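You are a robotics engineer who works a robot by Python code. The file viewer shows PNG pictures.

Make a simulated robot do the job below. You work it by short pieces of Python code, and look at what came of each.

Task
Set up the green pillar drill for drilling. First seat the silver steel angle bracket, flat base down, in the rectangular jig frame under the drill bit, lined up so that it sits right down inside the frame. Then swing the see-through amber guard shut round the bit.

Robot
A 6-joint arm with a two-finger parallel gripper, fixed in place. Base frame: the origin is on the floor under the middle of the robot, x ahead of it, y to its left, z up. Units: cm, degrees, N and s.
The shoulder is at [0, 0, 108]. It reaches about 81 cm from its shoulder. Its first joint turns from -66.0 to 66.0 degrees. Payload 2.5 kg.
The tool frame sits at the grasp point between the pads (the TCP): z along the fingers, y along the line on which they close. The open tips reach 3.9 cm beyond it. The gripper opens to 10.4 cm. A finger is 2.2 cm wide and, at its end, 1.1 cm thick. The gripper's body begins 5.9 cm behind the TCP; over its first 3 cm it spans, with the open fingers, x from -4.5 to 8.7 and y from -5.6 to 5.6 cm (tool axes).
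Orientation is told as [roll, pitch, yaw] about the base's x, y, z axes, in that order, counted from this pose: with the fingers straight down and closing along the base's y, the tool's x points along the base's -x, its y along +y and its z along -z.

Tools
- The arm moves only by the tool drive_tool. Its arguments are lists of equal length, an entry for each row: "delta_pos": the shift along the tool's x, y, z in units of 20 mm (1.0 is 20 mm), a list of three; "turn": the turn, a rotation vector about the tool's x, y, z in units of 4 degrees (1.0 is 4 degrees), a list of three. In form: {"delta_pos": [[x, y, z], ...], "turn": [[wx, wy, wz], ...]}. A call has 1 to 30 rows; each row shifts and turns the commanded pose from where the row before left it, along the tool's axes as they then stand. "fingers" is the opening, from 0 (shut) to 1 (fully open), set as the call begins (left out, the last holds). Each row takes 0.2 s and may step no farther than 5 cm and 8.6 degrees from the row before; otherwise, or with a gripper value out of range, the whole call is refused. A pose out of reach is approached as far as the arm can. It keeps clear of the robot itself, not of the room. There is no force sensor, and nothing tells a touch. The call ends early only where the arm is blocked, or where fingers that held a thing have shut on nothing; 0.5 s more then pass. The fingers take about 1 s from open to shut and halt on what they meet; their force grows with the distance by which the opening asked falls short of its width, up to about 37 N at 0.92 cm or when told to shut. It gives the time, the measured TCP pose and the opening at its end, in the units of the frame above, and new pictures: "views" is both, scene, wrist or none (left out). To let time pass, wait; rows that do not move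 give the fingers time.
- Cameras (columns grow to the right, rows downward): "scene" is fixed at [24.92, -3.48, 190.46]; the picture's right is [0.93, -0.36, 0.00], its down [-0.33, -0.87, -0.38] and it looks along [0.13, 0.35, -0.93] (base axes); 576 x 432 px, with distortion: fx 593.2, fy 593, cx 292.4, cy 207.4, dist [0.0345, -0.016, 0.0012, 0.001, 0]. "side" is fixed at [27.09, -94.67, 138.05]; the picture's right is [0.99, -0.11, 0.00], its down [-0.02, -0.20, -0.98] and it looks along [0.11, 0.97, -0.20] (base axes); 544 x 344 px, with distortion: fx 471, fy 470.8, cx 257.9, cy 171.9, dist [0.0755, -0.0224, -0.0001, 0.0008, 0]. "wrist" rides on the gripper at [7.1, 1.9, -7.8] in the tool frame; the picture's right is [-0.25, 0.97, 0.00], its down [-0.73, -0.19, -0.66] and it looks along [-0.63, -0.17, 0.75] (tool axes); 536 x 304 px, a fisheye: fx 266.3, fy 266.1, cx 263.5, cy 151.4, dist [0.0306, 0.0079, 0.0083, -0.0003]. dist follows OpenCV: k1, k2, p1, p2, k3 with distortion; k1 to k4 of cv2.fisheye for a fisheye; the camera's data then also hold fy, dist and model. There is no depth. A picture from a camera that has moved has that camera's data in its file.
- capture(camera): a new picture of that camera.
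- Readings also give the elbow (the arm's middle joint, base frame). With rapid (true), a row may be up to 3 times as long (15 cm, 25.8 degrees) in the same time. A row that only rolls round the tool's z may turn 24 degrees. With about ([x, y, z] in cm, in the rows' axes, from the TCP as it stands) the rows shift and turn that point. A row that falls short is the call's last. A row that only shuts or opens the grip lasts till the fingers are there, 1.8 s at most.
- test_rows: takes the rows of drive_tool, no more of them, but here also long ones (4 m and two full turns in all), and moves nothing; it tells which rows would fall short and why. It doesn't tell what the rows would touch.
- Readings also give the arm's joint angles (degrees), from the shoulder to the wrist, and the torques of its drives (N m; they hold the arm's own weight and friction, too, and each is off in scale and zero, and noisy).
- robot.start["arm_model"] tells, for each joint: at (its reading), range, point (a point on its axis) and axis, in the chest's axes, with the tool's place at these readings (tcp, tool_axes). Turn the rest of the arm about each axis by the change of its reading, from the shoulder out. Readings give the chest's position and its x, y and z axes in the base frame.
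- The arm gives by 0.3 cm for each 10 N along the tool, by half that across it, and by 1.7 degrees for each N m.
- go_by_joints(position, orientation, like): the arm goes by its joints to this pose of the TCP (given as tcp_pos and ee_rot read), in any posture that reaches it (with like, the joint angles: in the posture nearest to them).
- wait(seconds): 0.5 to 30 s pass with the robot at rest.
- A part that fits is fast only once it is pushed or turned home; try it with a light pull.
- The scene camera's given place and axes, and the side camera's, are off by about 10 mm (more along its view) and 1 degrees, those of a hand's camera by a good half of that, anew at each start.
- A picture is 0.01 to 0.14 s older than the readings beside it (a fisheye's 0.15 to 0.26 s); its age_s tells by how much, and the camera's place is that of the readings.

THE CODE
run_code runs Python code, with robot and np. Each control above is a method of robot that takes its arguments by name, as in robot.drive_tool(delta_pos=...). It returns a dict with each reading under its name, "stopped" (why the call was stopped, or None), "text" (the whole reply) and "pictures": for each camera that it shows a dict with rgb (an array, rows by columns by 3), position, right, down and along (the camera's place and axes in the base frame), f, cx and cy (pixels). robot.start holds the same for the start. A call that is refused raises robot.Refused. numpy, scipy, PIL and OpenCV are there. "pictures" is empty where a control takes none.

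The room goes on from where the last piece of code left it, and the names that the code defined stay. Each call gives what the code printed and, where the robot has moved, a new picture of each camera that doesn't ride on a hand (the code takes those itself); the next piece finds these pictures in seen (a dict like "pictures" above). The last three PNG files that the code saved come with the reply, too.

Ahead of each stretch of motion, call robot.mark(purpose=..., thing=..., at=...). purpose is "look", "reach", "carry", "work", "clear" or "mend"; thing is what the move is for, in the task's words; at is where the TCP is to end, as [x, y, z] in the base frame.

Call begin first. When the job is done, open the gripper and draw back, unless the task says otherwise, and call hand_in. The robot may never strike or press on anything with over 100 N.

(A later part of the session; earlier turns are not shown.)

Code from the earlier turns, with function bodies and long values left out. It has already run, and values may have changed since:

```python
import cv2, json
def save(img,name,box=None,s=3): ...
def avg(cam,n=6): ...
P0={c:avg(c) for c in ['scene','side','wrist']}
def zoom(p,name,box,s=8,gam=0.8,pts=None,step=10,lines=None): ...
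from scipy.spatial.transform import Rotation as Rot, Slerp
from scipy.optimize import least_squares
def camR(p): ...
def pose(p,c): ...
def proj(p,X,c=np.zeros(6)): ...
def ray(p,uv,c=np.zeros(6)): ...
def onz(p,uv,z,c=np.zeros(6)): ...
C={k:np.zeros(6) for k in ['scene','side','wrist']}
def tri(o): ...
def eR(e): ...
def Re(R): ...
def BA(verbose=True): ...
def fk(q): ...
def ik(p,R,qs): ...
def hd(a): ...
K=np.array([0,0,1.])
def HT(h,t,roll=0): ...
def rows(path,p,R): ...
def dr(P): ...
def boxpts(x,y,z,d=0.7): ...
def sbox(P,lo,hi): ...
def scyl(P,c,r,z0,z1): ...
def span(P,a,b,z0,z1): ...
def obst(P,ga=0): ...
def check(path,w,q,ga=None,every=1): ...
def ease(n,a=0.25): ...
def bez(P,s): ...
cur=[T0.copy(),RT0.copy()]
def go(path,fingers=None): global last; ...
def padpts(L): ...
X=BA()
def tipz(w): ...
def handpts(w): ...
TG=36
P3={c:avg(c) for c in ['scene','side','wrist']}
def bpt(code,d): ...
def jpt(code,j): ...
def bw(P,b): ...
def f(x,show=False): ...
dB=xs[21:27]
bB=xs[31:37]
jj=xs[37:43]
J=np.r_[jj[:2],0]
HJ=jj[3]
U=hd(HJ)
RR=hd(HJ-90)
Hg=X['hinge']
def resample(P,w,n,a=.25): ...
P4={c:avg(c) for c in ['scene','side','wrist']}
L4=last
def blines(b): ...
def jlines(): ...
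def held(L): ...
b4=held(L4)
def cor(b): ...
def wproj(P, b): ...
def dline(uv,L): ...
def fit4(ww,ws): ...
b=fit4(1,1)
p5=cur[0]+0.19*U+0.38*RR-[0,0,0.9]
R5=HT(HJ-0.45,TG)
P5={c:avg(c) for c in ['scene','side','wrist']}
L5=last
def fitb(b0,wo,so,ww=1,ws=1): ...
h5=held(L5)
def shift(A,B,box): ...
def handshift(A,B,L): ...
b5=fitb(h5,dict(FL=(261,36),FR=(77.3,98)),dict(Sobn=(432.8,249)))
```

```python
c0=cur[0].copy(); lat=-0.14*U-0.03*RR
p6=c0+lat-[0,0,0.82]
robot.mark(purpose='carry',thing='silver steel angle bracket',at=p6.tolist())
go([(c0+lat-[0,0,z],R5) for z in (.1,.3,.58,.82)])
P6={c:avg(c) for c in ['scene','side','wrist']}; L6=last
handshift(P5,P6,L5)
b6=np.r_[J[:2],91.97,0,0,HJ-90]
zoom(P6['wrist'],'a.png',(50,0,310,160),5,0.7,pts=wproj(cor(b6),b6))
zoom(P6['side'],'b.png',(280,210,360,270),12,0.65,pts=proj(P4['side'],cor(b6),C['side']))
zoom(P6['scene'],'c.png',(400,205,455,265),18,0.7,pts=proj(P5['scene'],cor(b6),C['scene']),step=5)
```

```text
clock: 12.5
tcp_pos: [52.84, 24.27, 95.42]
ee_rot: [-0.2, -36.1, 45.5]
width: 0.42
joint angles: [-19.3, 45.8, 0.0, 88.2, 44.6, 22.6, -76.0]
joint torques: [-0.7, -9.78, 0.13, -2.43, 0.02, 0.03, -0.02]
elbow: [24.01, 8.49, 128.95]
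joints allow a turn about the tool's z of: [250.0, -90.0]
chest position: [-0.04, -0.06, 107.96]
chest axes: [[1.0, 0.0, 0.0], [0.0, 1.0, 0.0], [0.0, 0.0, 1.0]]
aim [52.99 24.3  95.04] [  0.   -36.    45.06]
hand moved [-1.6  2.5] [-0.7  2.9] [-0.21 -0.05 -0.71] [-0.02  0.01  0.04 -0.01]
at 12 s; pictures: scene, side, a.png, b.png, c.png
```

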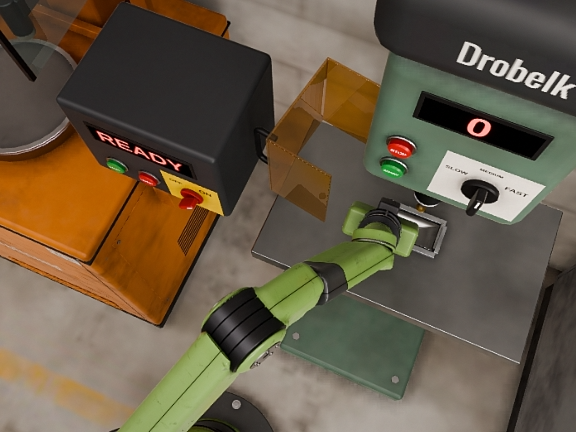

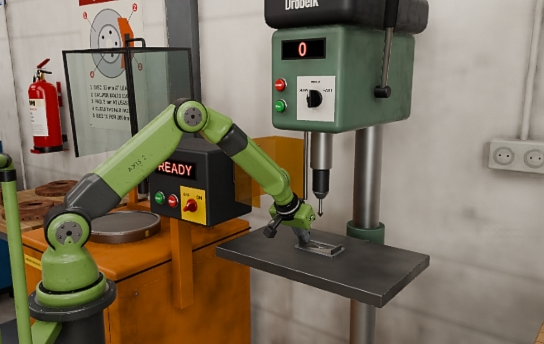

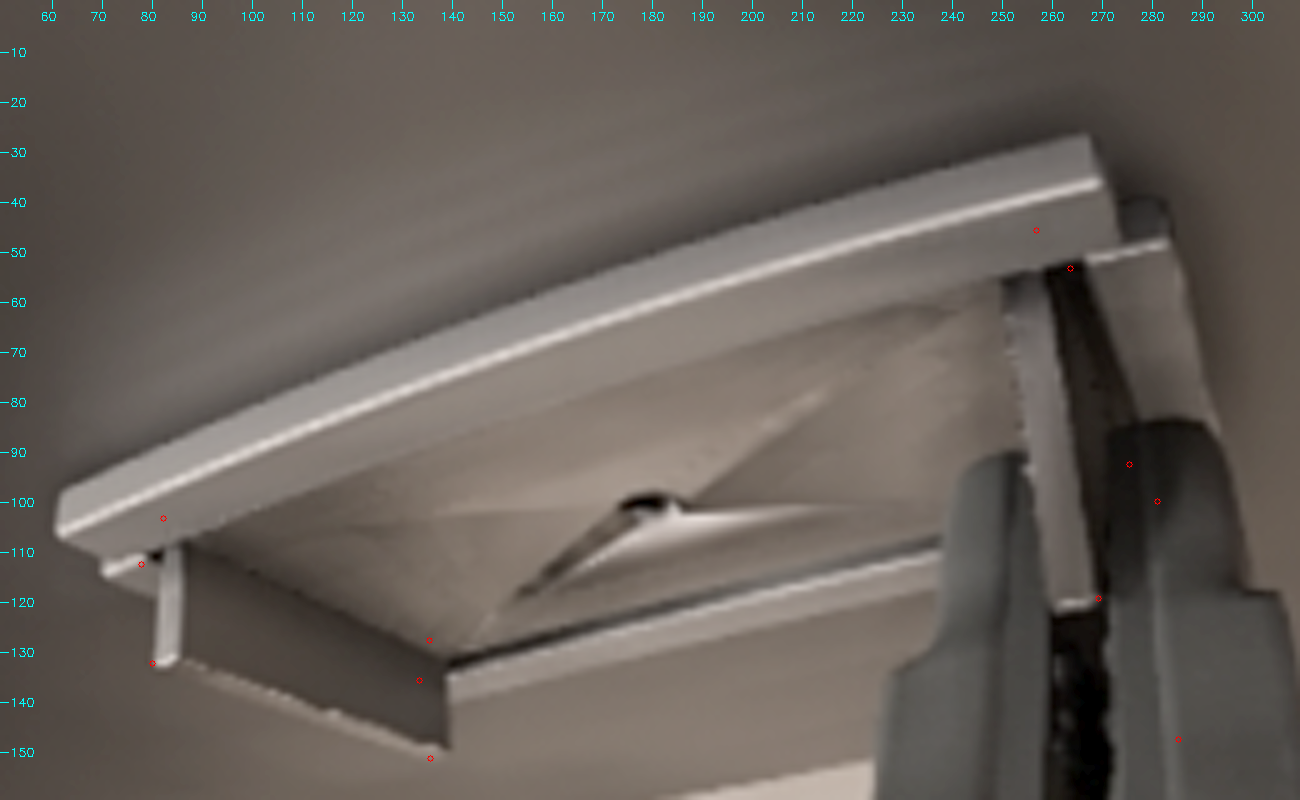

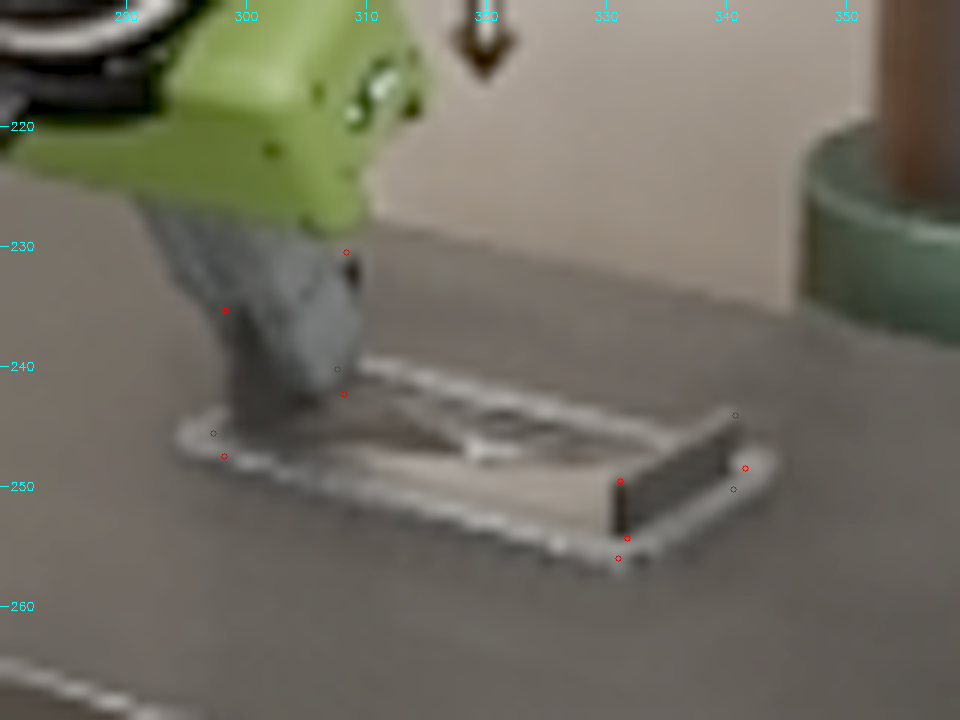

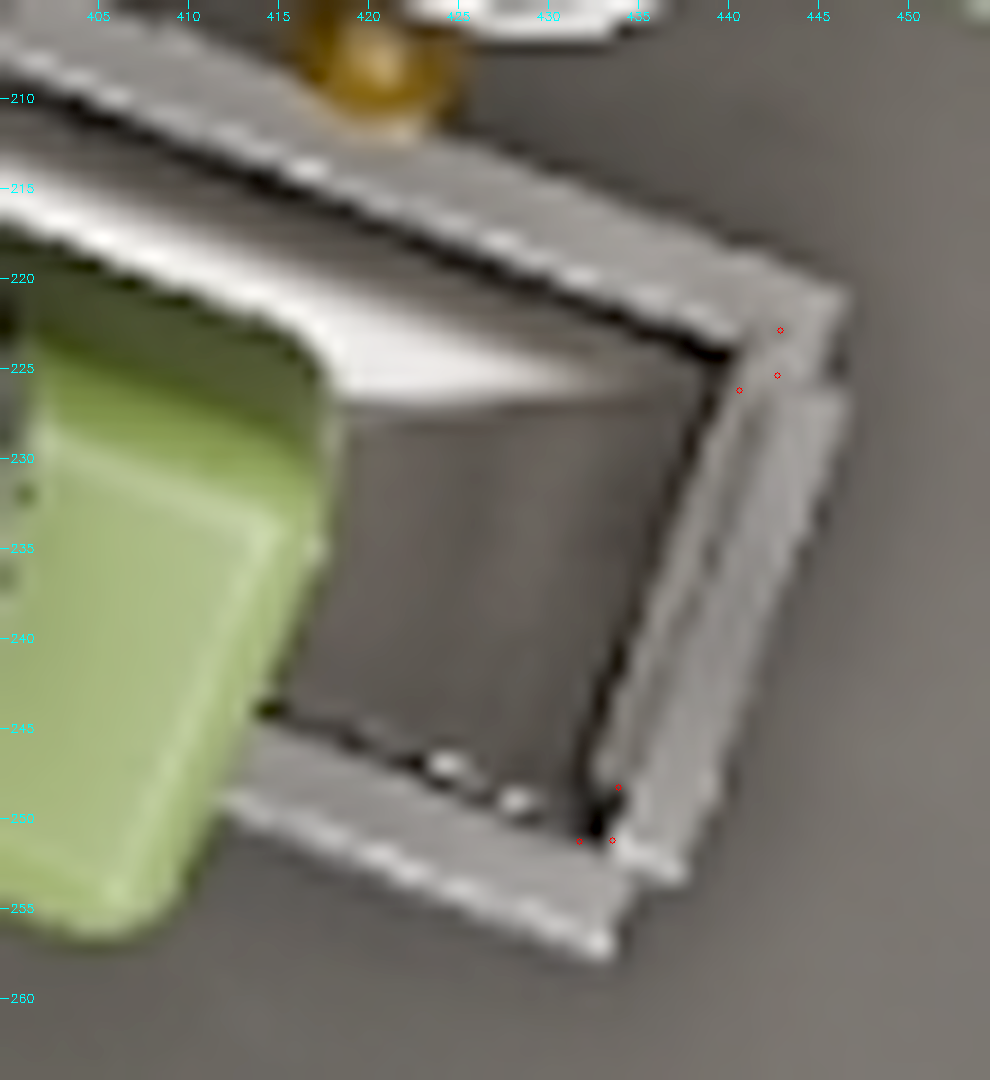

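```python
Sg=(X['G1t']-X['G2t'])*[1,1,0];Sg/=np.linalg.norm(Sg);Ng=np.cross(K,Sg); print('panel dir',np.degrees(np.arctan2(Sg[1],Sg[0])),'hinge',dr(Hg))
cc=np.array([-1.03,-1.05,2.4])
def gpt(a,s=6,n=0,z=117.5):
    P=X['G2t']+s*Sg+n*Ng; P=Hg+Rot.from_euler('z',a,degrees=True).apply(P-Hg); P[2]=z; return P
def sm(x): x=np.clip(x,0,1); return x*x*(3-2*x)
def gpose(a,n=0):
    R=HT(18+27.5*sm(a/65),36+36*sm((a-35)/68)); return gpt(a,n=n)-R@cc,R
pr=cur[0]-9.5*U+[0,0,8.5]
ret=[(cur[0].copy(),cur[1])]+[(bez([cur[0],cur[0]-3*U+[0,0,4],pr],s),HT(HJ-.45,36-3*s*s)) for s in ease(7,.35)]
q=check(ret,1.7,L6['joint angles'])
pa,Ra=gpose(0,1.0)
ctrl=[np.r_[pr,HJ-.45,33],np.r_[38,14,114,42,28],np.r_[27,24,126,30,28],np.r_[32,36,127,18,36],np.r_[pa,18,36]]
app=[(v[:3],HT(v[3],v[4])) for v in resample([bez(ctrl,s) for s in np.linspace(0,1,200)],np.array([1,1,1,.2,.2]),18,.3)]
print();q=check(app,0.5,q)
angs=99*ease(28,.15); sw=[gpose(a) for a in angs]
print();q=check(sw,0,q,angs)
```

```text
panel dir 35.27056860022238 hinge [  5.97  -8.41 102.96]
0 [52.99 24.3  95.04] [-19.  46.   0.  88.  45.  22. -76.] 0.0 {'table': (0.6, 'fing'), 'bit': (1.6, 'body'), 'head': (6.1, 'fore'), 'guard': (2.6, 'body')}
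1 [52.8  24.1  95.39] [-19.  46.   0.  89.  45.  22. -76.] 0.0 {'table': (1.0, 'fing'), 'bit': (1.8, 'body'), 'head': (6.1, 'fore'), 'guard': (2.6, 'body')}
2 [52.18 23.47 96.47] [-19.  43.   0.  91.  44.  23. -76.] 0.0 {'table': (2.1, 'fing'), 'bit': (2.0, 'body'), 'head': (5.9, 'wrist'), 'guard': (2.6, 'body')}
3 [50.97 22.24 98.25] [-18.  39.   0.  94.  42.  24. -75.] 0.0 {'table': (3.9, 'fing'), 'bit': (2.8, 'body'), 'head': (5.1, 'wrist'), 'guard': (2.6, 'body')}
4 [ 49.53  20.77 100.09] [-17.  35.   0.  98.  39.  26. -74.] 0.0 {'table': (5.7, 'fing'), 'bit': (4.3, 'fing'), 'head': (5.1, 'wrist'), 'guard': (2.6, 'body')}
5 [ 47.87  19.08 101.97] [-15.  30.   0. 101.  36.  28. -73.] 0.0 {'table': (7.6, 'fing'), 'bit': (5.7, 'fing'), 'head': (5.2, 'wrist'), 'guard': (2.7, 'body')}
6 [ 46.73  17.92 103.14] [-14.  27.   0. 103.  33.  30. -72.] 0.0 {'bit': (7.2, 'fing'), 'head': (5.2, 'wrist'), 'guard': (3.5, 'body')}
7 [ 46.34  17.52 103.54] [-14.  26.   0. 104.  32.  30. -71.] 0.0 {'bit': (7.4, 'fing'), 'head': (5.3, 'wrist'), 'guard': (3.8, 'body')}

0 [ 46.15  17.44 103.77] [-14.  26.   0. 104.  31.  31. -71.] 0.0 {'bit': (7.7, 'fing'), 'head': (5.3, 'wrist'), 'guard': (3.9, 'body')}
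1 [ 45.58  17.25 104.48] [-14.  24.   0. 105.  29.  31. -69.] 0.0 {'head': (5.2, 'wrist'), 'guard': (4.1, 'body')}
2 [ 44.62  17.01 105.67] [-14.  22.   0. 106.  26.  33. -65.] 0.0 {'head': (5.2, 'wrist'), 'guard': (4.5, 'body')}
3 [ 43.26  16.88 107.35] [-15.  18.   0. 107.  21.  35. -61.] 0.0 {'head': (5.4, 'wrist'), 'guard': (5.1, 'body')}
4 [ 41.5   17.02 109.5 ] [-16.  14.   0. 108.  15.  38. -54.] 0.0 {'head': (6.0, 'wrist'), 'guard': (5.3, 'fing')}
5 [ 39.44  17.63 112.06] [-19.   9.   0. 108.   8.  41. -45.] 0.0 {'head': (6.1, 'body'), 'guard': (4.9, 'fing')}
6 [ 37.5   18.69 114.54] [-23.   5.   0. 107.   1.  45. -36.] 0.0 {'head': (5.0, 'body'), 'guard': (4.8, 'fing')}
7 [ 35.73  20.19 116.92] [-27.   3.   0. 106.  -6.  49. -26.] 0.0 {'head': (5.1, 'body'), 'guard': (5.2, 'fing')}
8 [ 34.2   22.12 119.13] [-33.   1.   0. 103. -14.  54. -16.] 0.0 {'head': (5.5, 'body'), 'guard': (5.2, 'fing')}
9 [ 33.02  24.5  121.09] [-39.   1.   0.  99. -21.  58.  -5.] 0.0 {'head': (6.1, 'body'), 'guard': (4.6, 'fing')}
10 [ 32.33  27.3  122.64] [-44.   3.   0.  93. -28.  63.   4.] 0.0 {'head': (7.7, 'body'), 'guard': (3.7, 'fing'), 'box': (7.1, 'fing')}
11 [ 32.35  30.45 123.52] [-49.   7.   0.  87. -34.  66.  13.] 0.0 {'guard': (2.6, 'fing'), 'box': (5.8, 'fing')}
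12 [ 33.25  33.58 123.37] [-53.  12.   0.  81. -39.  68.  20.] 0.0 {'guard': (1.4, 'fing'), 'box': (4.8, 'fing')}
13 [ 34.58  35.73 122.3 ] [-54.  17.   0.  78. -41.  67.  24.] 0.0 {'guard': (0.8, 'fing'), 'box': (3.6, 'fing')}
14 [ 35.79  36.92 120.97] [-54.  20.   0.  76. -42.  66.  26.] 0.0 {'guard': (0.7, 'fing'), 'box': (2.7, 'fing')}
15 [ 36.68  37.48 119.83] [-53.  22.   0.  76. -42.  64.  28.] 0.0 {'guard': (0.6, 'fing'), 'box': (2.5, 'fing')}
16 [ 37.19  37.71 119.09] [-53.  23.   0.  76. -42.  62.  28.] 0.0 {'guard': (0.3, 'fing'), 'box': (2.2, 'fing')}
17 [ 37.36  37.78 118.84] [-53.  23.   0.  76. -42.  62.  28.] 0.0 {'guard': (0.3, 'fing'), 'box': (2.1, 'fing')}

0 [ 37.9   36.83 118.84] [-52.  22.   0.  77. -41.  61.  27.] 0.0 {'guard': (-0.2, 'fing'), 'box': (2.8, 'cam')}
1 [ 37.79  36.44 118.84] [-51.  22.   0.  78. -40.  60.  27.] 0.0 {'guard': (-0.1, 'fing'), 'box': (2.8, 'cam')}
2 [ 37.62  35.78 118.84] [-51.  20.   0.  80. -40.  59.  27.] 0.0 {'guard': (-0.2, 'fing'), 'box': (2.8, 'cam')}
3 [ 37.44  34.83 118.84] [-50.  19.   0.  83. -39.  57.  26.] 0.0 {'guard': (-0.1, 'fing'), 'box': (3.1, 'cam')}
4 [ 37.28  33.66 118.84] [-49.  17.   0.  86. -37.  55.  24.] 0.0 {'head': (7.8, 'body'), 'guard': (-0.2, 'fing'), 'box': (3.8, 'cam')}
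5 [ 37.21  32.46 118.84] [-47.  15.   0.  88. -34.  53.  21.] 0.0 {'head': (6.9, 'body'), 'guard': (-0.2, 'fing'), 'box': (4.5, 'cam')}
6 [ 37.23  31.25 118.84] [-45.  13.   0.  91. -31.  50.  17.] 0.0 {'head': (6.0, 'body'), 'guard': (-0.1, 'fing'), 'box': (5.3, 'body')}
7 [ 37.33  30.03 118.84] [-43.  11.   0.  93. -27.  48.  11.] 0.0 {'head': (5.2, 'body'), 'guard': (-0.1, 'fing'), 'box': (5.5, 'body')}
8 [ 37.51  28.81 118.84] [-40.  10.   0.  95. -22.  47.   5.] 0.0 {'head': (4.4, 'body'), 'guard': (-0.1, 'fing'), 'box': (6.0, 'body')}
9 [ 37.78  27.6  118.84] [-38.   9.   0.  96. -17.  45.  -3.] 0.0 {'head': (3.8, 'body'), 'guard': (-0.1, 'fing'), 'box': (6.9, 'body')}
10 [ 38.13  26.42 118.83] [-35.   8.   0.  97. -12.  45. -11.] 0.0 {'head': (2.7, 'body'), 'guard': (-0.1, 'fing'), 'box': (7.9, 'body')}
11 [ 38.55  25.26 118.8 ] [-32.   7.   0.  99.  -6.  43. -20.] 0.0 {'head': (1.9, 'body'), 'guard': (-0.1, 'fing')}
12 [ 39.04  24.13 118.75] [-29.   7.   0. 100.   1.  41. -29.] 0.0 {'head': (1.9, 'body'), 'guard': (-0.1, 'fing')}
13 [ 39.59  23.04 118.67] [-26.   6.   0. 102.   8.  39. -38.] 0.0 {'head': (2.3, 'body'), 'guard': (-0.1, 'fing')}
14 [ 40.21  22.   118.57] [-22.   6.   0. 104.  17.  37. -49.] 0.0 {'head': (1.7, 'body'), 'guard': (-0.1, 'fing')}
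15 [ 40.89  21.03 118.45] [-19.   6.   0. 106.  27.  36. -60.] 0.0 {'head': (1.6, 'body'), 'guard': (-0.1, 'fing')}
16 [ 41.63  20.14 118.32] [-16.   6.   0. 108.  38.  35. -72.] 0.0 {'head': (2.1, 'body'), 'guard': (-0.1, 'fing')}
17 [ 42.42  19.33 118.18] [-14.   6.   0. 110.  49.  34. -83.] 0.0 {'head': (2.6, 'body'), 'guard': (-0.1, 'fing')}
18 [ 43.26  18.59 118.03] [-12.   7.   0. 111.  60.  34. -95.] 0.0 {'head': (3.1, 'body'), 'guard': (-0.1, 'fing')}
19 [ 44.16  17.93 117.89] [  -9.    8.    0.  112.   69.   36. -107.] 0.0 {'bit': (7.7, 'fing'), 'head': (3.5, 'body'), 'guard': (-0.1, 'fing')}
20 [ 45.12  17.34 117.74] [  -8.   10.    0.  113.   77.   38. -117.] 0.0 {'bit': (6.9, 'fing'), 'head': (3.8, 'body'), 'guard': (-0.1, 'fing')}
21 [ 46.11  16.83 117.61] [  -6.   12.    0.  113.   83.   41. -125.] 0.0 {'bit': (6.2, 'fing'), 'head': (4.1, 'body'), 'guard': (-0.1, 'fing')}
22 [ 47.15  16.39 117.49] [  -5.   14.    0.  113.   88.   44. -131.] 0.0 {'bit': (5.5, 'fing'), 'head': (4.3, 'body'), 'guard': (-0.2, 'fing')}
23 [ 48.21  16.04 117.4 ] [  -4.   16.    0.  112.   90.   46. -136.] 0.0 {'bit': (4.8, 'fing'), 'head': (4.4, 'body'), 'guard': (-0.2, 'fing')}
24 [ 49.12  15.81 117.33] [  -3.   17.    0.  111.   92.   48. -138.] 0.0 {'bit': (4.3, 'fing'), 'head': (4.5, 'body'), 'guard': (-0.2, 'fing')}
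25 [ 49.78  15.67 117.3 ] [  -3.   18.    0.  110.   92.   49. -139.] 0.0 {'bit': (3.9, 'fing'), 'head': (4.5, 'body'), 'guard': (-0.2, 'fing')}
26 [ 50.17  15.6  117.28] [  -2.   19.    0.  109.   92.   49. -139.] 0.0 {'bit': (3.7, 'fing'), 'head': (4.5, 'body'), 'guard': (-0.2, 'fing')}
27 [ 50.3   15.58 117.28] [  -2.   19.    0.  109.   92.   49. -139.] 0.0 {'bit': (3.6, 'fing'), 'head': (4.5, 'body'), 'guard': (-0.2, 'fing')}
at 12 s; pictures: none, as the robot has not moved
```

```python
robot.mark(purpose='clear',thing='silver steel angle bracket',at=pr.tolist())
go(ret,0.16)
P7={c:avg(c) for c in ['scene','side','wrist']}; L7=last
zoom(P7['wrist'],'a.png',(120,0,420,170),4,0.7,pts=proj(P7['wrist'],cor(b6),C['wrist']))
zoom(P7['side'],'b.png',(280,210,360,270),12,0.65,pts=proj(P4['side'],cor(b6),C['side']))
zoom(P7['scene'],'c.png',(360,185,460,270),12,0.8,pts=proj(P5['scene'],cor(b6),C['scene']))
```

```text
clock: 14.8
tcp_pos: [46.33, 17.65, 103.79]
ee_rot: [0.0, -33.2, 45.3]
width: 1.69
joint angles: [-13.9, 26.2, 0.0, 103.7, 32.1, 30.7, -71.8]
joint torques: [0.06, -10.08, 0.14, -3.53, 0.23, -0.13, -0.02]
elbow: [16.63, 4.08, 136.35]
joints allow a turn about the tool's z of: [240.0, -100.0]
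chest position: [-0.04, -0.05, 107.96]
chest axes: [[1.0, 0.0, 0.0], [0.0, 1.0, 0.0], [0.0, 0.0, 1.0]]
aim [ 46.34  17.52 103.54] [ -0.   -33.    45.06]
at 15 s; pictures: scene, side, a.png, b.png, c.png
```

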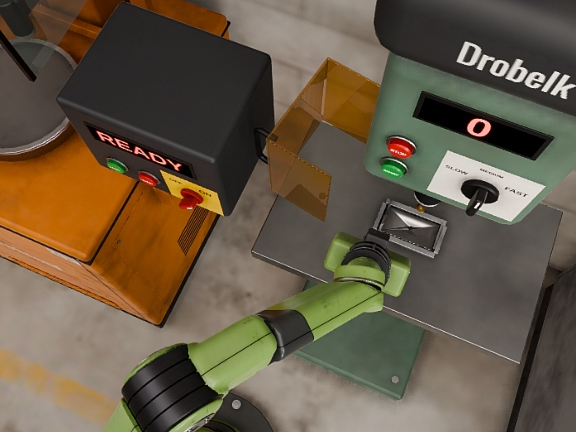

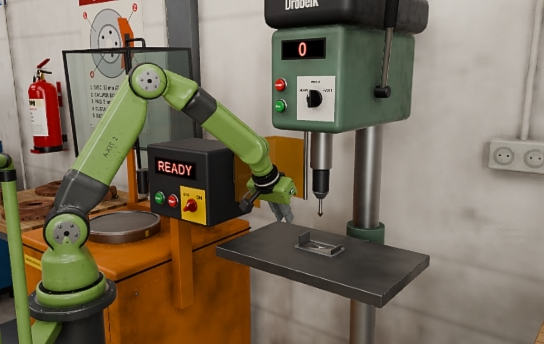

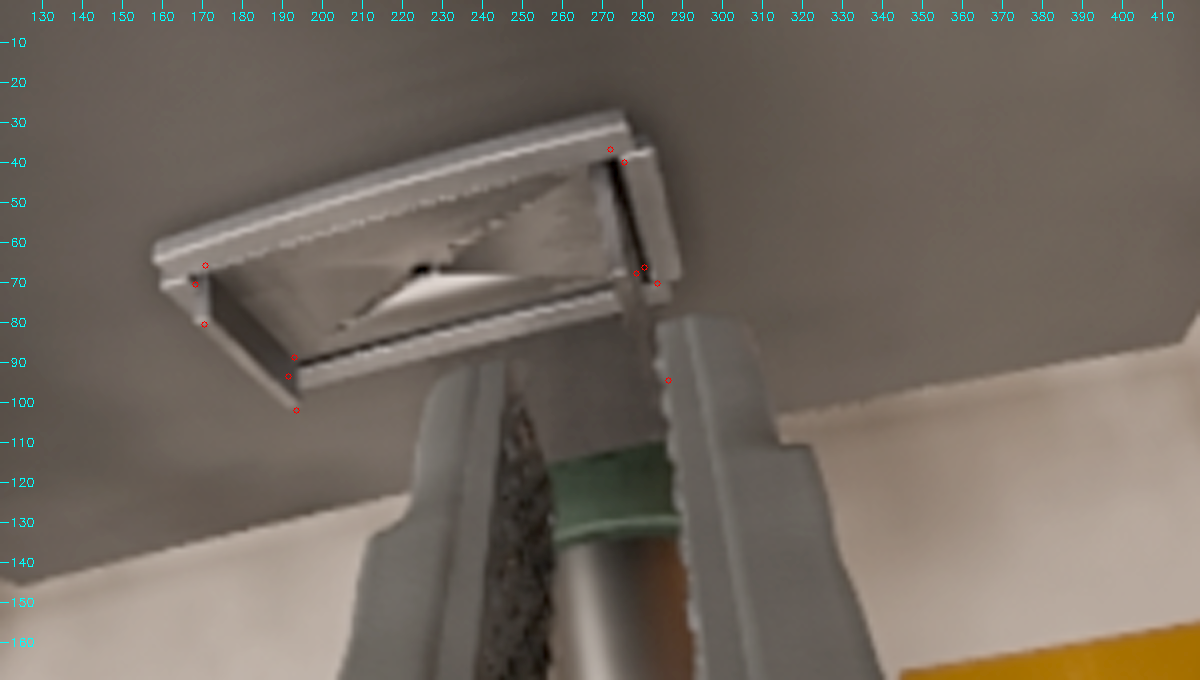

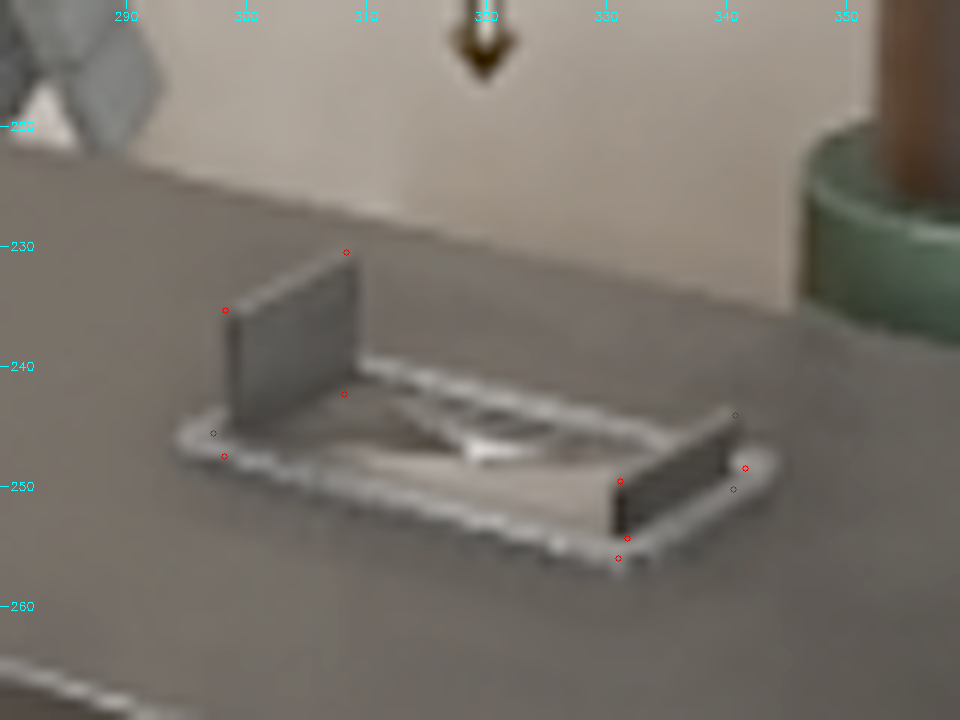

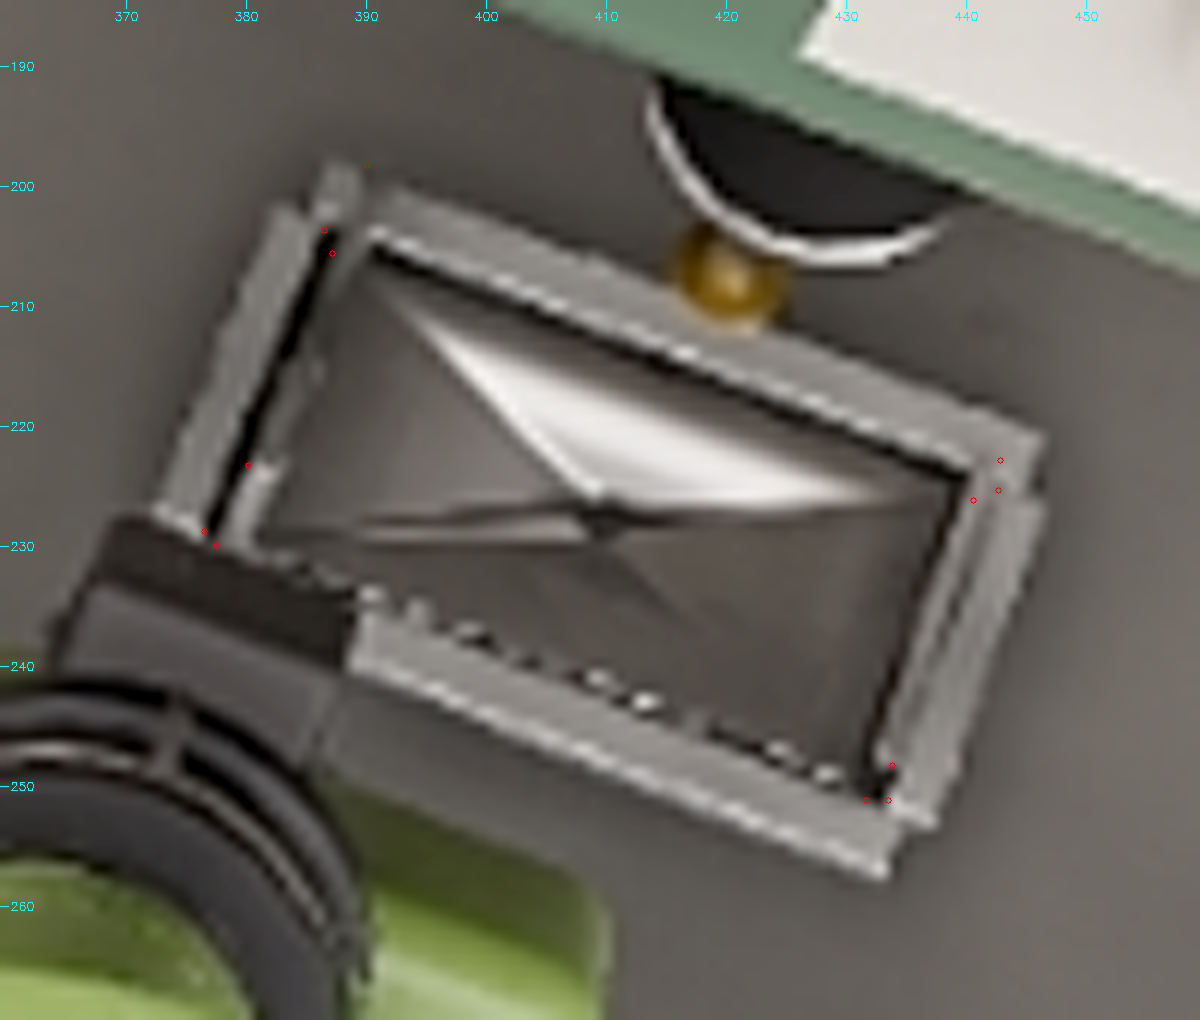

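```python
for n,o in dict(start=dict(sc=(392.5,170),si=(278.3,106)),stop=dict(sc=(399,149),si=(278.3,85)),knob=dict(sc=(470,212),si=(308,106)),boxB=dict(sc=(269,57),si=(250,143.5)),boxb=dict(sc=(226,216),si=(208.5,226))).items(): print(n,dr(tri(o)))
def gpose(a,n=0):
    R=HT(18+27.5*sm(a/75),36+38*sm((a-8)/88)); return gpt(a,n=n,z=117.5-1.5*sm((a-15)/45))-R@cc,R
pa,Ra=gpose(0,1.3)
ctrl=[np.r_[pr,HJ-.45,33],np.r_[38,14,114,42,28],np.r_[27,24,127,30,28],np.r_[31.5,37.5,127,18,36],np.r_[pa,18,36]]
app=[(v[:3],HT(v[3],v[4])) for v in resample([bez(ctrl,s) for s in np.linspace(0,1,200)],np.array([1,1,1,.2,.2]),19,.35)]
q=check(app,0.3,L7['joint angles'])
hp=np.concatenate(list(handpts(0).values()))
def hdist(p,R,a):
    Hs=np.r_[np.linspace(gpt(a,2.2,0,116),gpt(a,2.2,3.6,116),10),np.linspace(gpt(a,2.2,3.6,116),gpt(a,2.2,3.6,107.5),15)]
    return round(float(np.linalg.norm((p+hp@R.T)[:,None]-Hs,axis=2).min()-.5),1)
print([hdist(p,R,0) for p,R in app])
angs=99*ease(28,.15); sw=[gpose(a) for a in angs]
print();q=check(sw,0,q,angs)
print([hdist(p,R,a) for (p,R),a in zip(sw,angs)])
print(robot.test_rows(**rows(app,*cur))['text'])
```

```text
start [ -9.81  -6.05 129.96]
stop [ -9.73  -6.14 134.91]
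knob [-11.44   3.36 130.34]
boxB [  7.18 -29.09 116.98]
boxb [-11.54 -29.56  95.57]
0 [ 46.18  17.46 103.74] [-14.  26.   0. 104.  31.  31. -71.] 0.0 {'bit': (7.7, 'fing'), 'head': (5.3, 'wrist'), 'guard': (3.9, 'body')}
1 [ 45.7   17.28 104.34] [-14.  25.   0. 105.  30.  31. -69.] 0.0 {'head': (5.2, 'wrist'), 'guard': (4.0, 'body')}
2 [ 44.89  17.07 105.34] [-14.  22.   0. 105.  27.  32. -66.] 0.0 {'head': (5.2, 'wrist'), 'guard': (4.4, 'body')}
3 [ 43.75  16.9  106.77] [-15.  20.   0. 106.  23.  34. -62.] 0.0 {'head': (5.3, 'wrist'), 'guard': (4.8, 'body')}
4 [ 42.28  16.92 108.6 ] [-16.  16.   0. 107.  18.  36. -57.] 0.0 {'head': (5.7, 'wrist'), 'guard': (5.5, 'body')}
5 [ 40.51  17.28 110.84] [-17.  12.   0. 108.  12.  40. -50.] 0.0 {'head': (6.4, 'wrist'), 'guard': (5.1, 'fing')}
6 [ 38.5   18.13 113.42] [-21.   7.   0. 108.   4.  43. -41.] 0.0 {'head': (5.3, 'body'), 'guard': (4.8, 'fing')}
7 [ 36.58  19.48 115.97] [-25.   4.   0. 106.  -3.  48. -31.] 0.0 {'head': (4.9, 'body'), 'guard': (4.9, 'fing')}
8 [ 34.87  21.29 118.36] [-30.   2.   0. 104. -10.  52. -20.] 0.0 {'head': (5.5, 'body'), 'guard': (5.2, 'fing')}
9 [ 33.45  23.56 120.52] [-36.   1.   0. 100. -18.  57. -10.] 0.0 {'head': (5.6, 'body'), 'guard': (4.9, 'fing')}
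10 [ 32.44  26.3  122.32] [-42.   2.   0.  95. -25.  62.   0.] 0.0 {'head': (7.1, 'body'), 'guard': (4.1, 'fing'), 'box': (7.8, 'fing')}
11 [ 32.04  29.46 123.53] [-48.   6.   0.  89. -32.  66.   9.] 0.0 {'guard': (3.2, 'fing'), 'box': (6.2, 'fing')}
12 [ 32.43  32.74 123.84] [-52.  10.   0.  83. -38.  69.  17.] 0.0 {'guard': (2.4, 'fing'), 'box': (5.2, 'fing')}
13 [ 33.48  35.27 123.16] [-54.  15.   0.  78. -41.  69.  22.] 0.0 {'guard': (1.5, 'fing'), 'box': (4.1, 'fing')}
14 [ 34.72  36.82 121.95] [-55.  19.   0.  76. -42.  68.  25.] 0.0 {'guard': (1.6, 'fing'), 'box': (3.0, 'fing')}
15 [ 35.8   37.6  120.69] [-54.  21.   0.  75. -42.  66.  27.] 0.0 {'guard': (1.3, 'fing'), 'box': (2.3, 'fing')}
16 [ 36.58  37.91 119.68] [-54.  22.   0.  75. -42.  64.  28.] 0.0 {'guard': (1.0, 'fing'), 'box': (2.2, 'fing')}
17 [ 37.04  38.   119.05] [-53.  23.   0.  75. -42.  63.  29.] 0.0 {'guard': (0.7, 'fing'), 'box': (2.0, 'fing')}
18 [ 37.19  38.02 118.84] [-53.  23.   0.  76. -42.  62.  29.] 0.0 {'guard': (0.7, 'fing'), 'box': (1.9, 'fing')}
[14.8, 14.6, 14.3, 13.8, 13.3, 12.9, 12.7, 12.4, 10.6, 9.2, 8.0, 7.3, 6.2, 4.4, 2.9, 1.7, 1.4, 1.4, 1.4]

0 [ 37.9   36.83 118.84] [-52.  22.   0.  77. -41.  61.  27.] 0.0 {'guard': (-0.2, 'fing'), 'box': (2.8, 'cam')}
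1 [ 37.79  36.44 118.84] [-51.  22.   0.  78. -40.  60.  28.] 0.0 {'guard': (-0.1, 'fing'), 'box': (2.8, 'cam')}
2 [ 37.62  35.79 118.84] [-51.  21.   0.  80. -40.  59.  27.] 0.0 {'guard': (-0.2, 'fing'), 'box': (2.8, 'cam')}
3 [ 37.44  34.84 118.84] [-50.  19.   0.  83. -39.  58.  27.] 0.0 {'guard': (-0.1, 'fing'), 'box': (3.1, 'cam')}
4 [ 37.28  33.68 118.83] [-49.  17.   0.  86. -38.  55.  26.] 0.0 {'head': (7.9, 'body'), 'guard': (-0.2, 'fing'), 'box': (3.7, 'cam')}
5 [ 37.2  32.5 118.8] [-48.  15.   0.  89. -36.  52.  24.] 0.0 {'head': (7.1, 'body'), 'guard': (-0.1, 'fing'), 'box': (4.2, 'cam')}
6 [ 37.19  31.29 118.7 ] [-46.  12.   0.  93. -34.  48.  23.] 0.0 {'head': (6.3, 'body'), 'guard': (-0.1, 'fing'), 'box': (4.8, 'cam')}
7 [ 37.25  30.08 118.52] [-44.  10.   0.  97. -32.  43.  21.] 0.0 {'head': (5.7, 'body'), 'guard': (-0.1, 'fing'), 'box': (4.8, 'body')}
8 [ 37.4   28.86 118.29] [-42.   8.   0. 101. -28.  37.  18.] 0.0 {'head': (5.2, 'body'), 'guard': (-0.1, 'fing'), 'box': (4.9, 'body')}
9 [ 37.64  27.65 118.01] [-39.   6.   0. 105. -24.  31.  14.] 0.0 {'head': (4.9, 'body'), 'guard': (-0.1, 'fing'), 'box': (5.5, 'body')}
10 [ 37.95  26.45 117.71] [-36.   5.   0. 109. -16.  24.   7.] 0.0 {'head': (4.7, 'body'), 'guard': (-0.1, 'fing'), 'box': (6.4, 'body')}
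11 [ 38.35  25.28 117.4 ] [-33.   4.   0. 112.  -3.  18.  -6.] 0.0 {'head': (4.7, 'body'), 'guard': (-0.1, 'fing'), 'box': (7.6, 'body')}
12 [ 38.83  24.15 117.1 ] [-30.   3.   0. 115.  21.  14. -31.] 0.0 {'head': (5.1, 'body'), 'guard': (-0.1, 'fing')}
13 [ 39.39  23.06 116.81] [-26.   3.   0. 118.  54.  13. -68.] 0.0 {'head': (4.8, 'body'), 'guard': (-0.1, 'fing')}
14 [ 40.03  22.02 116.57] [-22.   4.   0. 120.  78.  17. -97.] 0.0 {'head': (4.7, 'body'), 'guard': (-0.1, 'fing')}
15 [ 40.74  21.05 116.37] [ -18.    5.    0.  121.   90.   23. -115.] 0.0 {'head': (5.0, 'body'), 'guard': (-0.1, 'fing')}
16 [ 41.51  20.14 116.25] [ -15.    6.    0.  122.   95.   29. -125.] 0.0 {'head': (5.4, 'body'), 'guard': (-0.1, 'fing')}
17 [ 42.34  19.32 116.13] [ -12.    8.    0.  122.   97.   35. -133.] 0.0 {'head': (5.7, 'body'), 'guard': (-0.1, 'fing')}
18 [ 43.22  18.57 116.03] [ -10.    9.    0.  122.   99.   40. -139.] 0.0 {'head': (6.1, 'body'), 'guard': (-0.1, 'fing')}
19 [ 44.15  17.91 115.93] [  -8.   11.    0.  121.  100.   44. -144.] 0.0 {'bit': (7.7, 'fing'), 'head': (6.3, 'body'), 'guard': (-0.1, 'fing')}
20 [ 45.11  17.33 115.85] [  -6.   13.    0.  121.  101.   47. -147.] 0.0 {'bit': (6.9, 'fing'), 'head': (6.5, 'body'), 'guard': (-0.2, 'fing')}
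21 [ 46.12  16.83 115.78] [  -5.   15.    0.  119.  101.   50. -149.] 0.0 {'bit': (6.2, 'fing'), 'head': (6.6, 'body'), 'guard': (-0.2, 'fing')}
22 [ 47.16  16.4  115.72] [  -4.   17.    0.  118.  101.   52. -151.] 0.0 {'bit': (5.5, 'fing'), 'head': (6.6, 'body'), 'guard': (-0.2, 'fing')}
23 [ 48.22  16.05 115.69] [  -3.   18.    0.  116.  100.   53. -151.] 0.0 {'bit': (4.8, 'fing'), 'head': (6.3, 'body'), 'guard': (-0.2, 'fing')}
24 [ 49.13  15.82 115.67] [  -2.   20.    0.  114.  100.   53. -151.] 0.0 {'bit': (4.3, 'fing'), 'head': (5.9, 'body'), 'guard': (-0.2, 'fing')}
25 [ 49.78  15.68 115.67] [  -2.   21.    0.  113.   99.   53. -150.] 0.0 {'bit': (3.9, 'fing'), 'head': (5.5, 'body'), 'guard': (-0.2, 'fing')}
26 [ 50.18  15.61 115.67] [  -2.   21.    0.  112.   98.   53. -149.] 0.0 {'bit': (3.7, 'fing'), 'head': (5.3, 'body'), 'guard': (-0.2, 'fing')}
27 [ 50.31  15.59 115.67] [  -2.   21.    0.  111.   98.   53. -149.] 0.0 {'bit': (3.6, 'fing'), 'head': (5.3, 'body'), 'guard': (-0.2, 'fing')}
[1.4, 1.4, 1.5, 1.5, 1.5, 1.6, 1.6, 1.5, 1.3, 1.1, 0.8, 0.6, 0.4, 0.2, 0.1, 0.0, -0.1, -0.0, 0.3, 0.7, 1.0, 1.3, 1.6, 1.9, 2.2, 2.3, 2.4, 2.5]
every row is in reach
at 15 s; pictures: scene, side
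```

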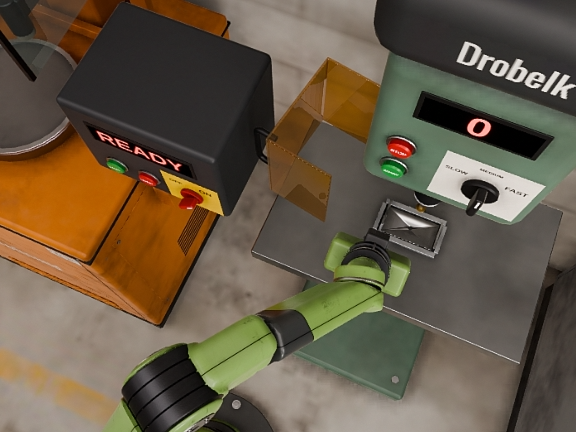

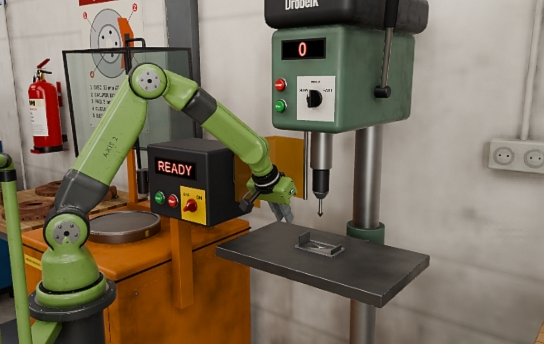

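```python
_ob=obst
def obst(P,ga=0):
    o=_ob(P,ga); P=np.c_[(P-J)@U,(P-J)@RR,P[:,2]]
    o['head']=np.min([sbox(P,[-9.2,-9.8,124],[30,9.8,148]),sbox(P,[-11,-11.5,147],[32,11.5,165]),sbox(P,[-10.4,-8,128],[-9,-4,137]),sbox(P,[-12,1,129],[-9,6,135]),sbox(P,[-6,9,130],[6,17,165])],0)
    return o
def gpose(a,n=0):
    R=HT(18+27.5*sm(a/80),36+36*sm((a-32)/70)); return gpt(a,n=n)-R@cc,R
sw=[gpose(a) for a in angs]
check(sw,0,ik(pa,Ra,[-53,23,0,76,-42,62,29])[0],angs,2)
print([hdist(p,R,a) for (p,R),a in zip(sw,angs)])
robot.mark(purpose='reach',thing='see-through amber guard',at=pa.tolist())
go(app,0)
P8={c:avg(c) for c in ['scene','side','wrist']}; L8=last
def gcor(a): return np.array([Hg+Rot.from_euler('z',a,degrees=True).apply(X[n]-Hg) for n in('G1t','G2t','G3t','G2b','G3b','hT','hB')])
zoom(P8['wrist'],'a.png',(0,0,536,304),2,0.7,step=20,pts=proj(P8['wrist'],gcor(0),C['wrist']))
zoom(P8['side'],'b.png',(170,70,330,220),6,0.65)
zoom(P8['scene'],'c.png',(180,40,380,230),5,0.7)
```

```text
0 [ 37.9   36.83 118.84] [-52.  22.   0.  77. -41.  61.  27.] 0.0 {'guard': (-0.2, 'fing'), 'box': (2.8, 'cam')}
2 [ 37.62  35.79 118.84] [-51.  21.   0.  80. -40.  59.  27.] 0.0 {'guard': (-0.2, 'fing'), 'box': (2.8, 'cam')}
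4 [ 37.29  33.7  118.84] [-49.  17.   0.  85. -38.  56.  25.] 0.0 {'head': (7.9, 'body'), 'guard': (-0.2, 'fing'), 'box': (3.7, 'cam')}
6 [ 37.23  31.33 118.84] [-46.  13.   0.  90. -33.  52.  20.] 0.0 {'head': (6.2, 'body'), 'guard': (-0.1, 'fing'), 'box': (5.1, 'cam')}
8 [ 37.5   28.95 118.84] [-42.  10.   0.  94. -26.  48.  11.] 0.0 {'head': (4.7, 'body'), 'guard': (-0.1, 'fing'), 'box': (5.9, 'body')}
10 [ 38.1   26.6  118.82] [-37.   8.   0.  98. -18.  44.  -1.] 0.0 {'head': (3.9, 'body'), 'guard': (-0.1, 'fing'), 'box': (7.4, 'body')}
12 [ 38.97  24.33 118.7 ] [-31.   6.   0. 102.  -6.  38. -16.] 0.0 {'head': (4.1, 'body'), 'guard': (-0.1, 'fing')}
14 [ 40.13  22.19 118.5 ] [-25.   5.   0. 106.  14.  31. -38.] 0.0 {'head': (3.8, 'body'), 'guard': (-0.1, 'fing')}
16 [ 41.56  20.27 118.25] [-18.   5.   0. 110.  41.  29. -69.] 0.0 {'head': (4.3, 'body'), 'guard': (-0.1, 'fing')}
18 [ 43.23  18.63 117.96] [-12.   7.   0. 113.  65.  32. -99.] 0.0 {'head': (5.1, 'body'), 'guard': (-0.1, 'fing')}
20 [ 45.11  17.34 117.69] [  -7.   10.    0.  114.   81.   39. -121.] 0.0 {'bit': (6.9, 'fing'), 'head': (5.6, 'fing'), 'guard': (-0.1, 'fing')}
22 [ 47.15  16.39 117.46] [  -4.   14.    0.  113.   89.   44. -133.] 0.0 {'bit': (5.5, 'fing'), 'head': (5.6, 'fing'), 'guard': (-0.2, 'fing')}
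24 [ 49.12  15.81 117.31] [  -3.   17.    0.  111.   92.   48. -139.] 0.0 {'bit': (4.3, 'fing'), 'head': (5.1, 'body'), 'guard': (-0.2, 'fing')}
26 [ 50.17  15.61 117.27] [  -2.   19.    0.  109.   93.   49. -140.] 0.0 {'bit': (3.7, 'fing'), 'head': (4.6, 'body'), 'guard': (-0.2, 'fing')}
27 [ 50.3   15.59 117.27] [  -2.   19.    0.  109.   92.   49. -140.] 0.0 {'bit': (3.6, 'fing'), 'head': (4.6, 'body'), 'guard': (-0.2, 'fing')}
[1.4, 1.4, 1.5, 1.5, 1.6, 1.6, 1.6, 1.7, 1.7, 1.8, 1.8, 1.9, 1.8, 1.7, 1.6, 1.5, 1.5, 1.4, 1.4, 1.5, 1.5, 1.7, 1.8, 2.0, 2.2, 2.4, 2.5, 2.5]
clock: 18.9
tcp_pos: [37.07, 37.98, 118.91]
ee_rot: [0.2, -35.9, 17.9]
width: 0.01
joint angles: [-53.2, 23.2, 0.0, 75.7, -41.6, 62.2, 28.6]
joint torques: [0.5, -9.7, 0.24, -4.8, -0.29, -0.55, -0.08]
elbow: [9.19, 12.37, 137.26]
joints allow a turn about the tool's z of: [140.0, -200.0]
chest position: [-0.04, -0.05, 107.96]
chest axes: [[1.0, 0.0, 0.0], [0.0, 1.0, 0.0], [0.0, 0.0, 1.0]]
aim [ 37.19  38.02 118.84] [  0. -36.  18.]
at 19 s; pictures: scene, side, a.png, b.png, c.png
```

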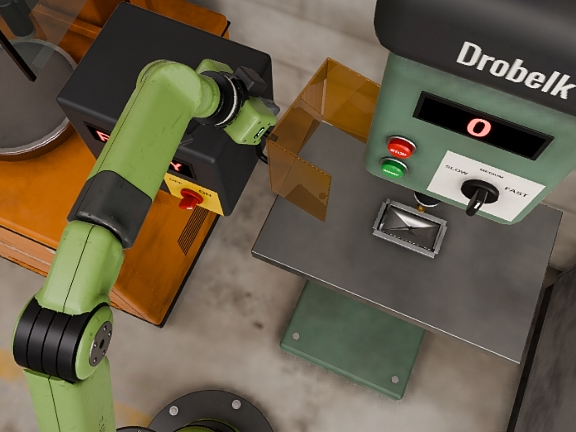

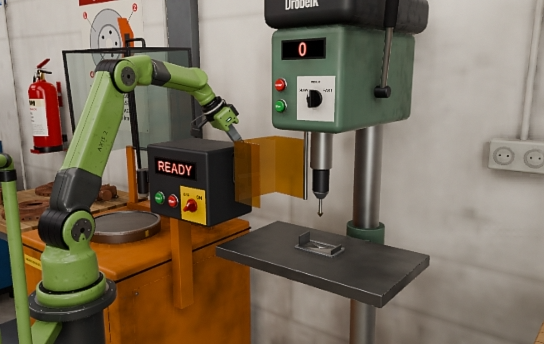

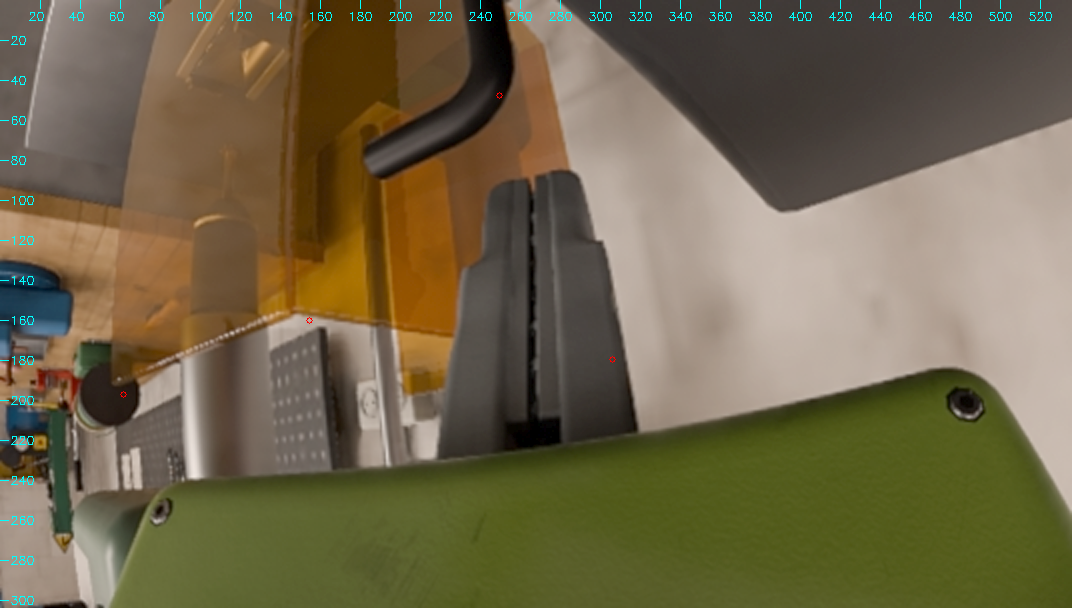

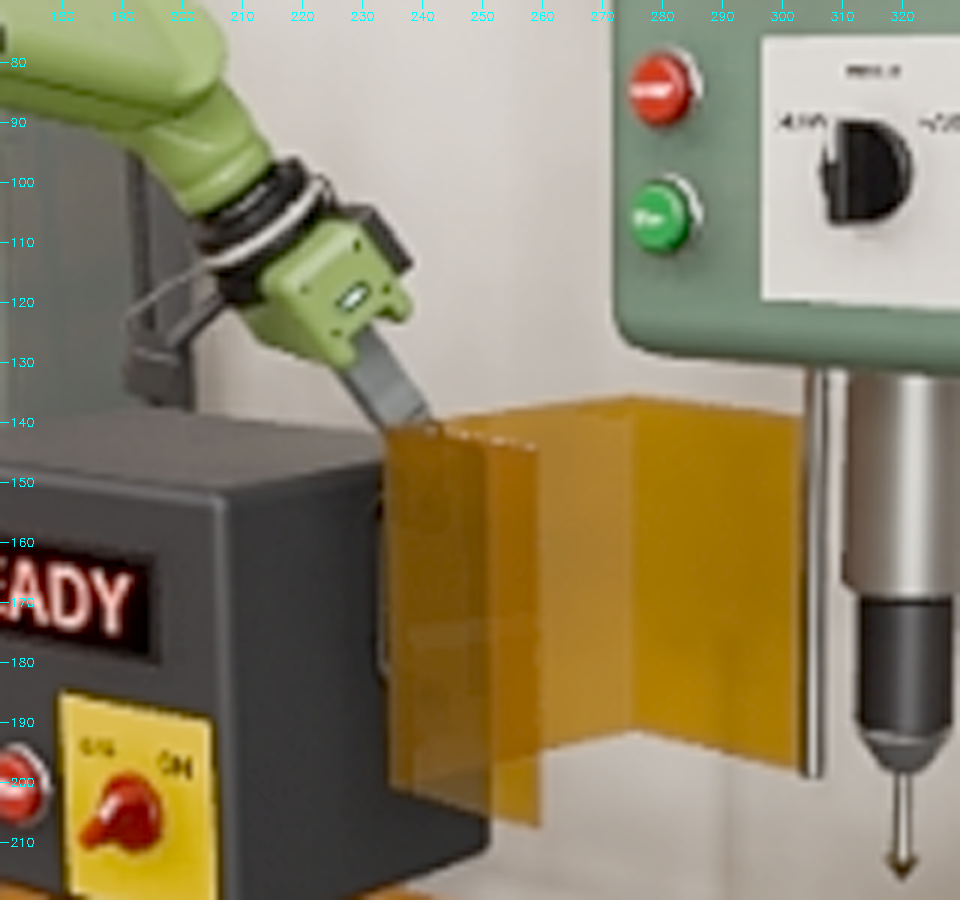

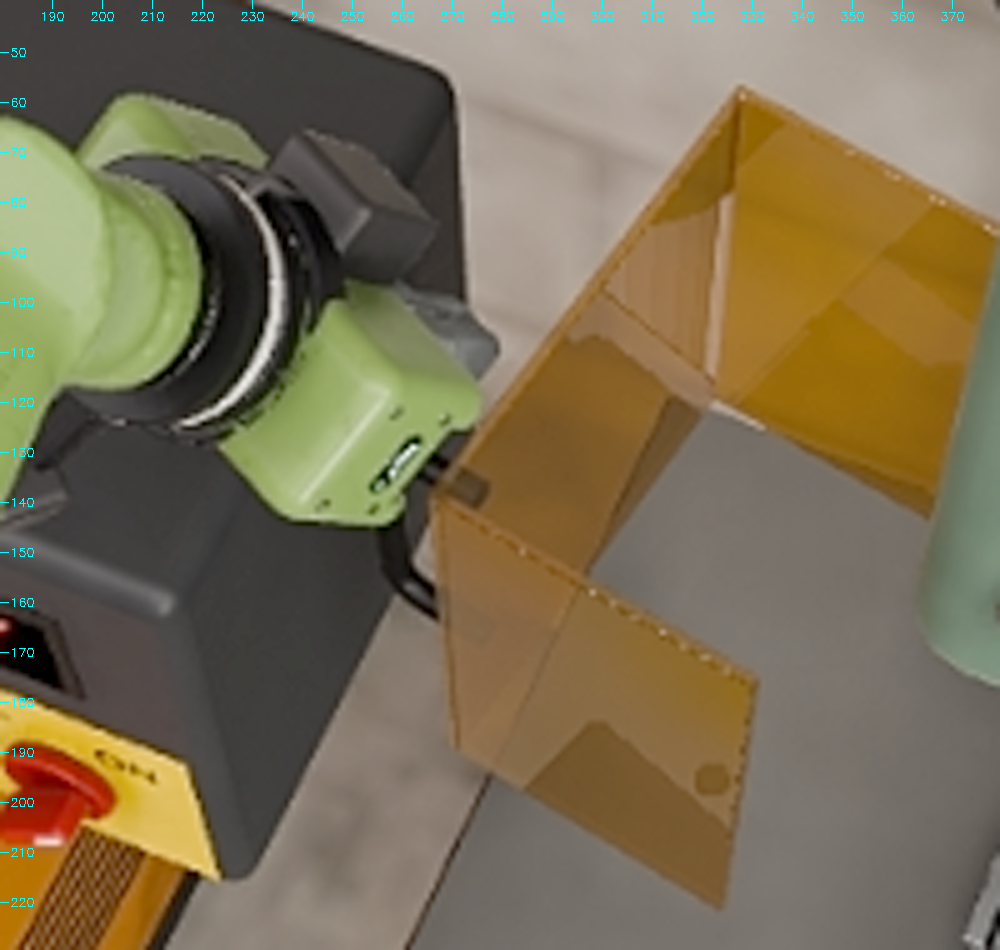

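```python
aa=-6+100*ease(28,.16)
sw=[gpose(max(a,0),1.3*max(-a,0)/6) for a in aa]
t=robot.test_rows(**rows(sw,*cur))['text'];print(t)
assert 'every row' in t
robot.mark(purpose='work',thing='see-through amber guard',at=gpose(100)[0].tolist())
go(sw)
P9={c:avg(c) for c in ['scene','side','wrist']}; L9=last
zoom(P9['wrist'],'a.png',(0,0,536,304),2,0.7,step=20,pts=proj(P9['wrist'],gcor(94),C['wrist']))
zoom(P9['side'],'b.png',(240,100,380,225),8,0.65,pts=proj(P9['side'],np.r_[gcor(100.2)],C['side']))
zoom(P9['scene'],'c.png',(340,140,520,290),6,0.7,pts=proj(P9['scene'],np.r_[gcor(94),gcor(100.2)],C['scene']))
```

```text
every row is in reach
clock: 24.9
tcp_pos: [48.87, 15.87, 117.48]
ee_rot: [0.3, -70.6, 45.5]
width: 0.01
joint angles: [-3.0, 17.0, 0.0, 110.9, 91.7, 48.3, -138.4]
joint torques: [-0.12, -9.02, 0.29, -4.05, 0.55, 0.8, 0.04]
elbow: [12.2, 0.62, 139.12]
joints allow a turn about the tool's z of: [310.0, -30.0]
chest position: [-0.04, -0.05, 107.96]
chest axes: [[1.0, 0.0, 0.0], [0.0, 1.0, 0.0], [0.0, 0.0, 1.0]]
aim [ 48.98  15.84 117.32] [ -0.  -70.7  45.5]
at 25 s; pictures: scene, side, a.png, b.png, c.png
```

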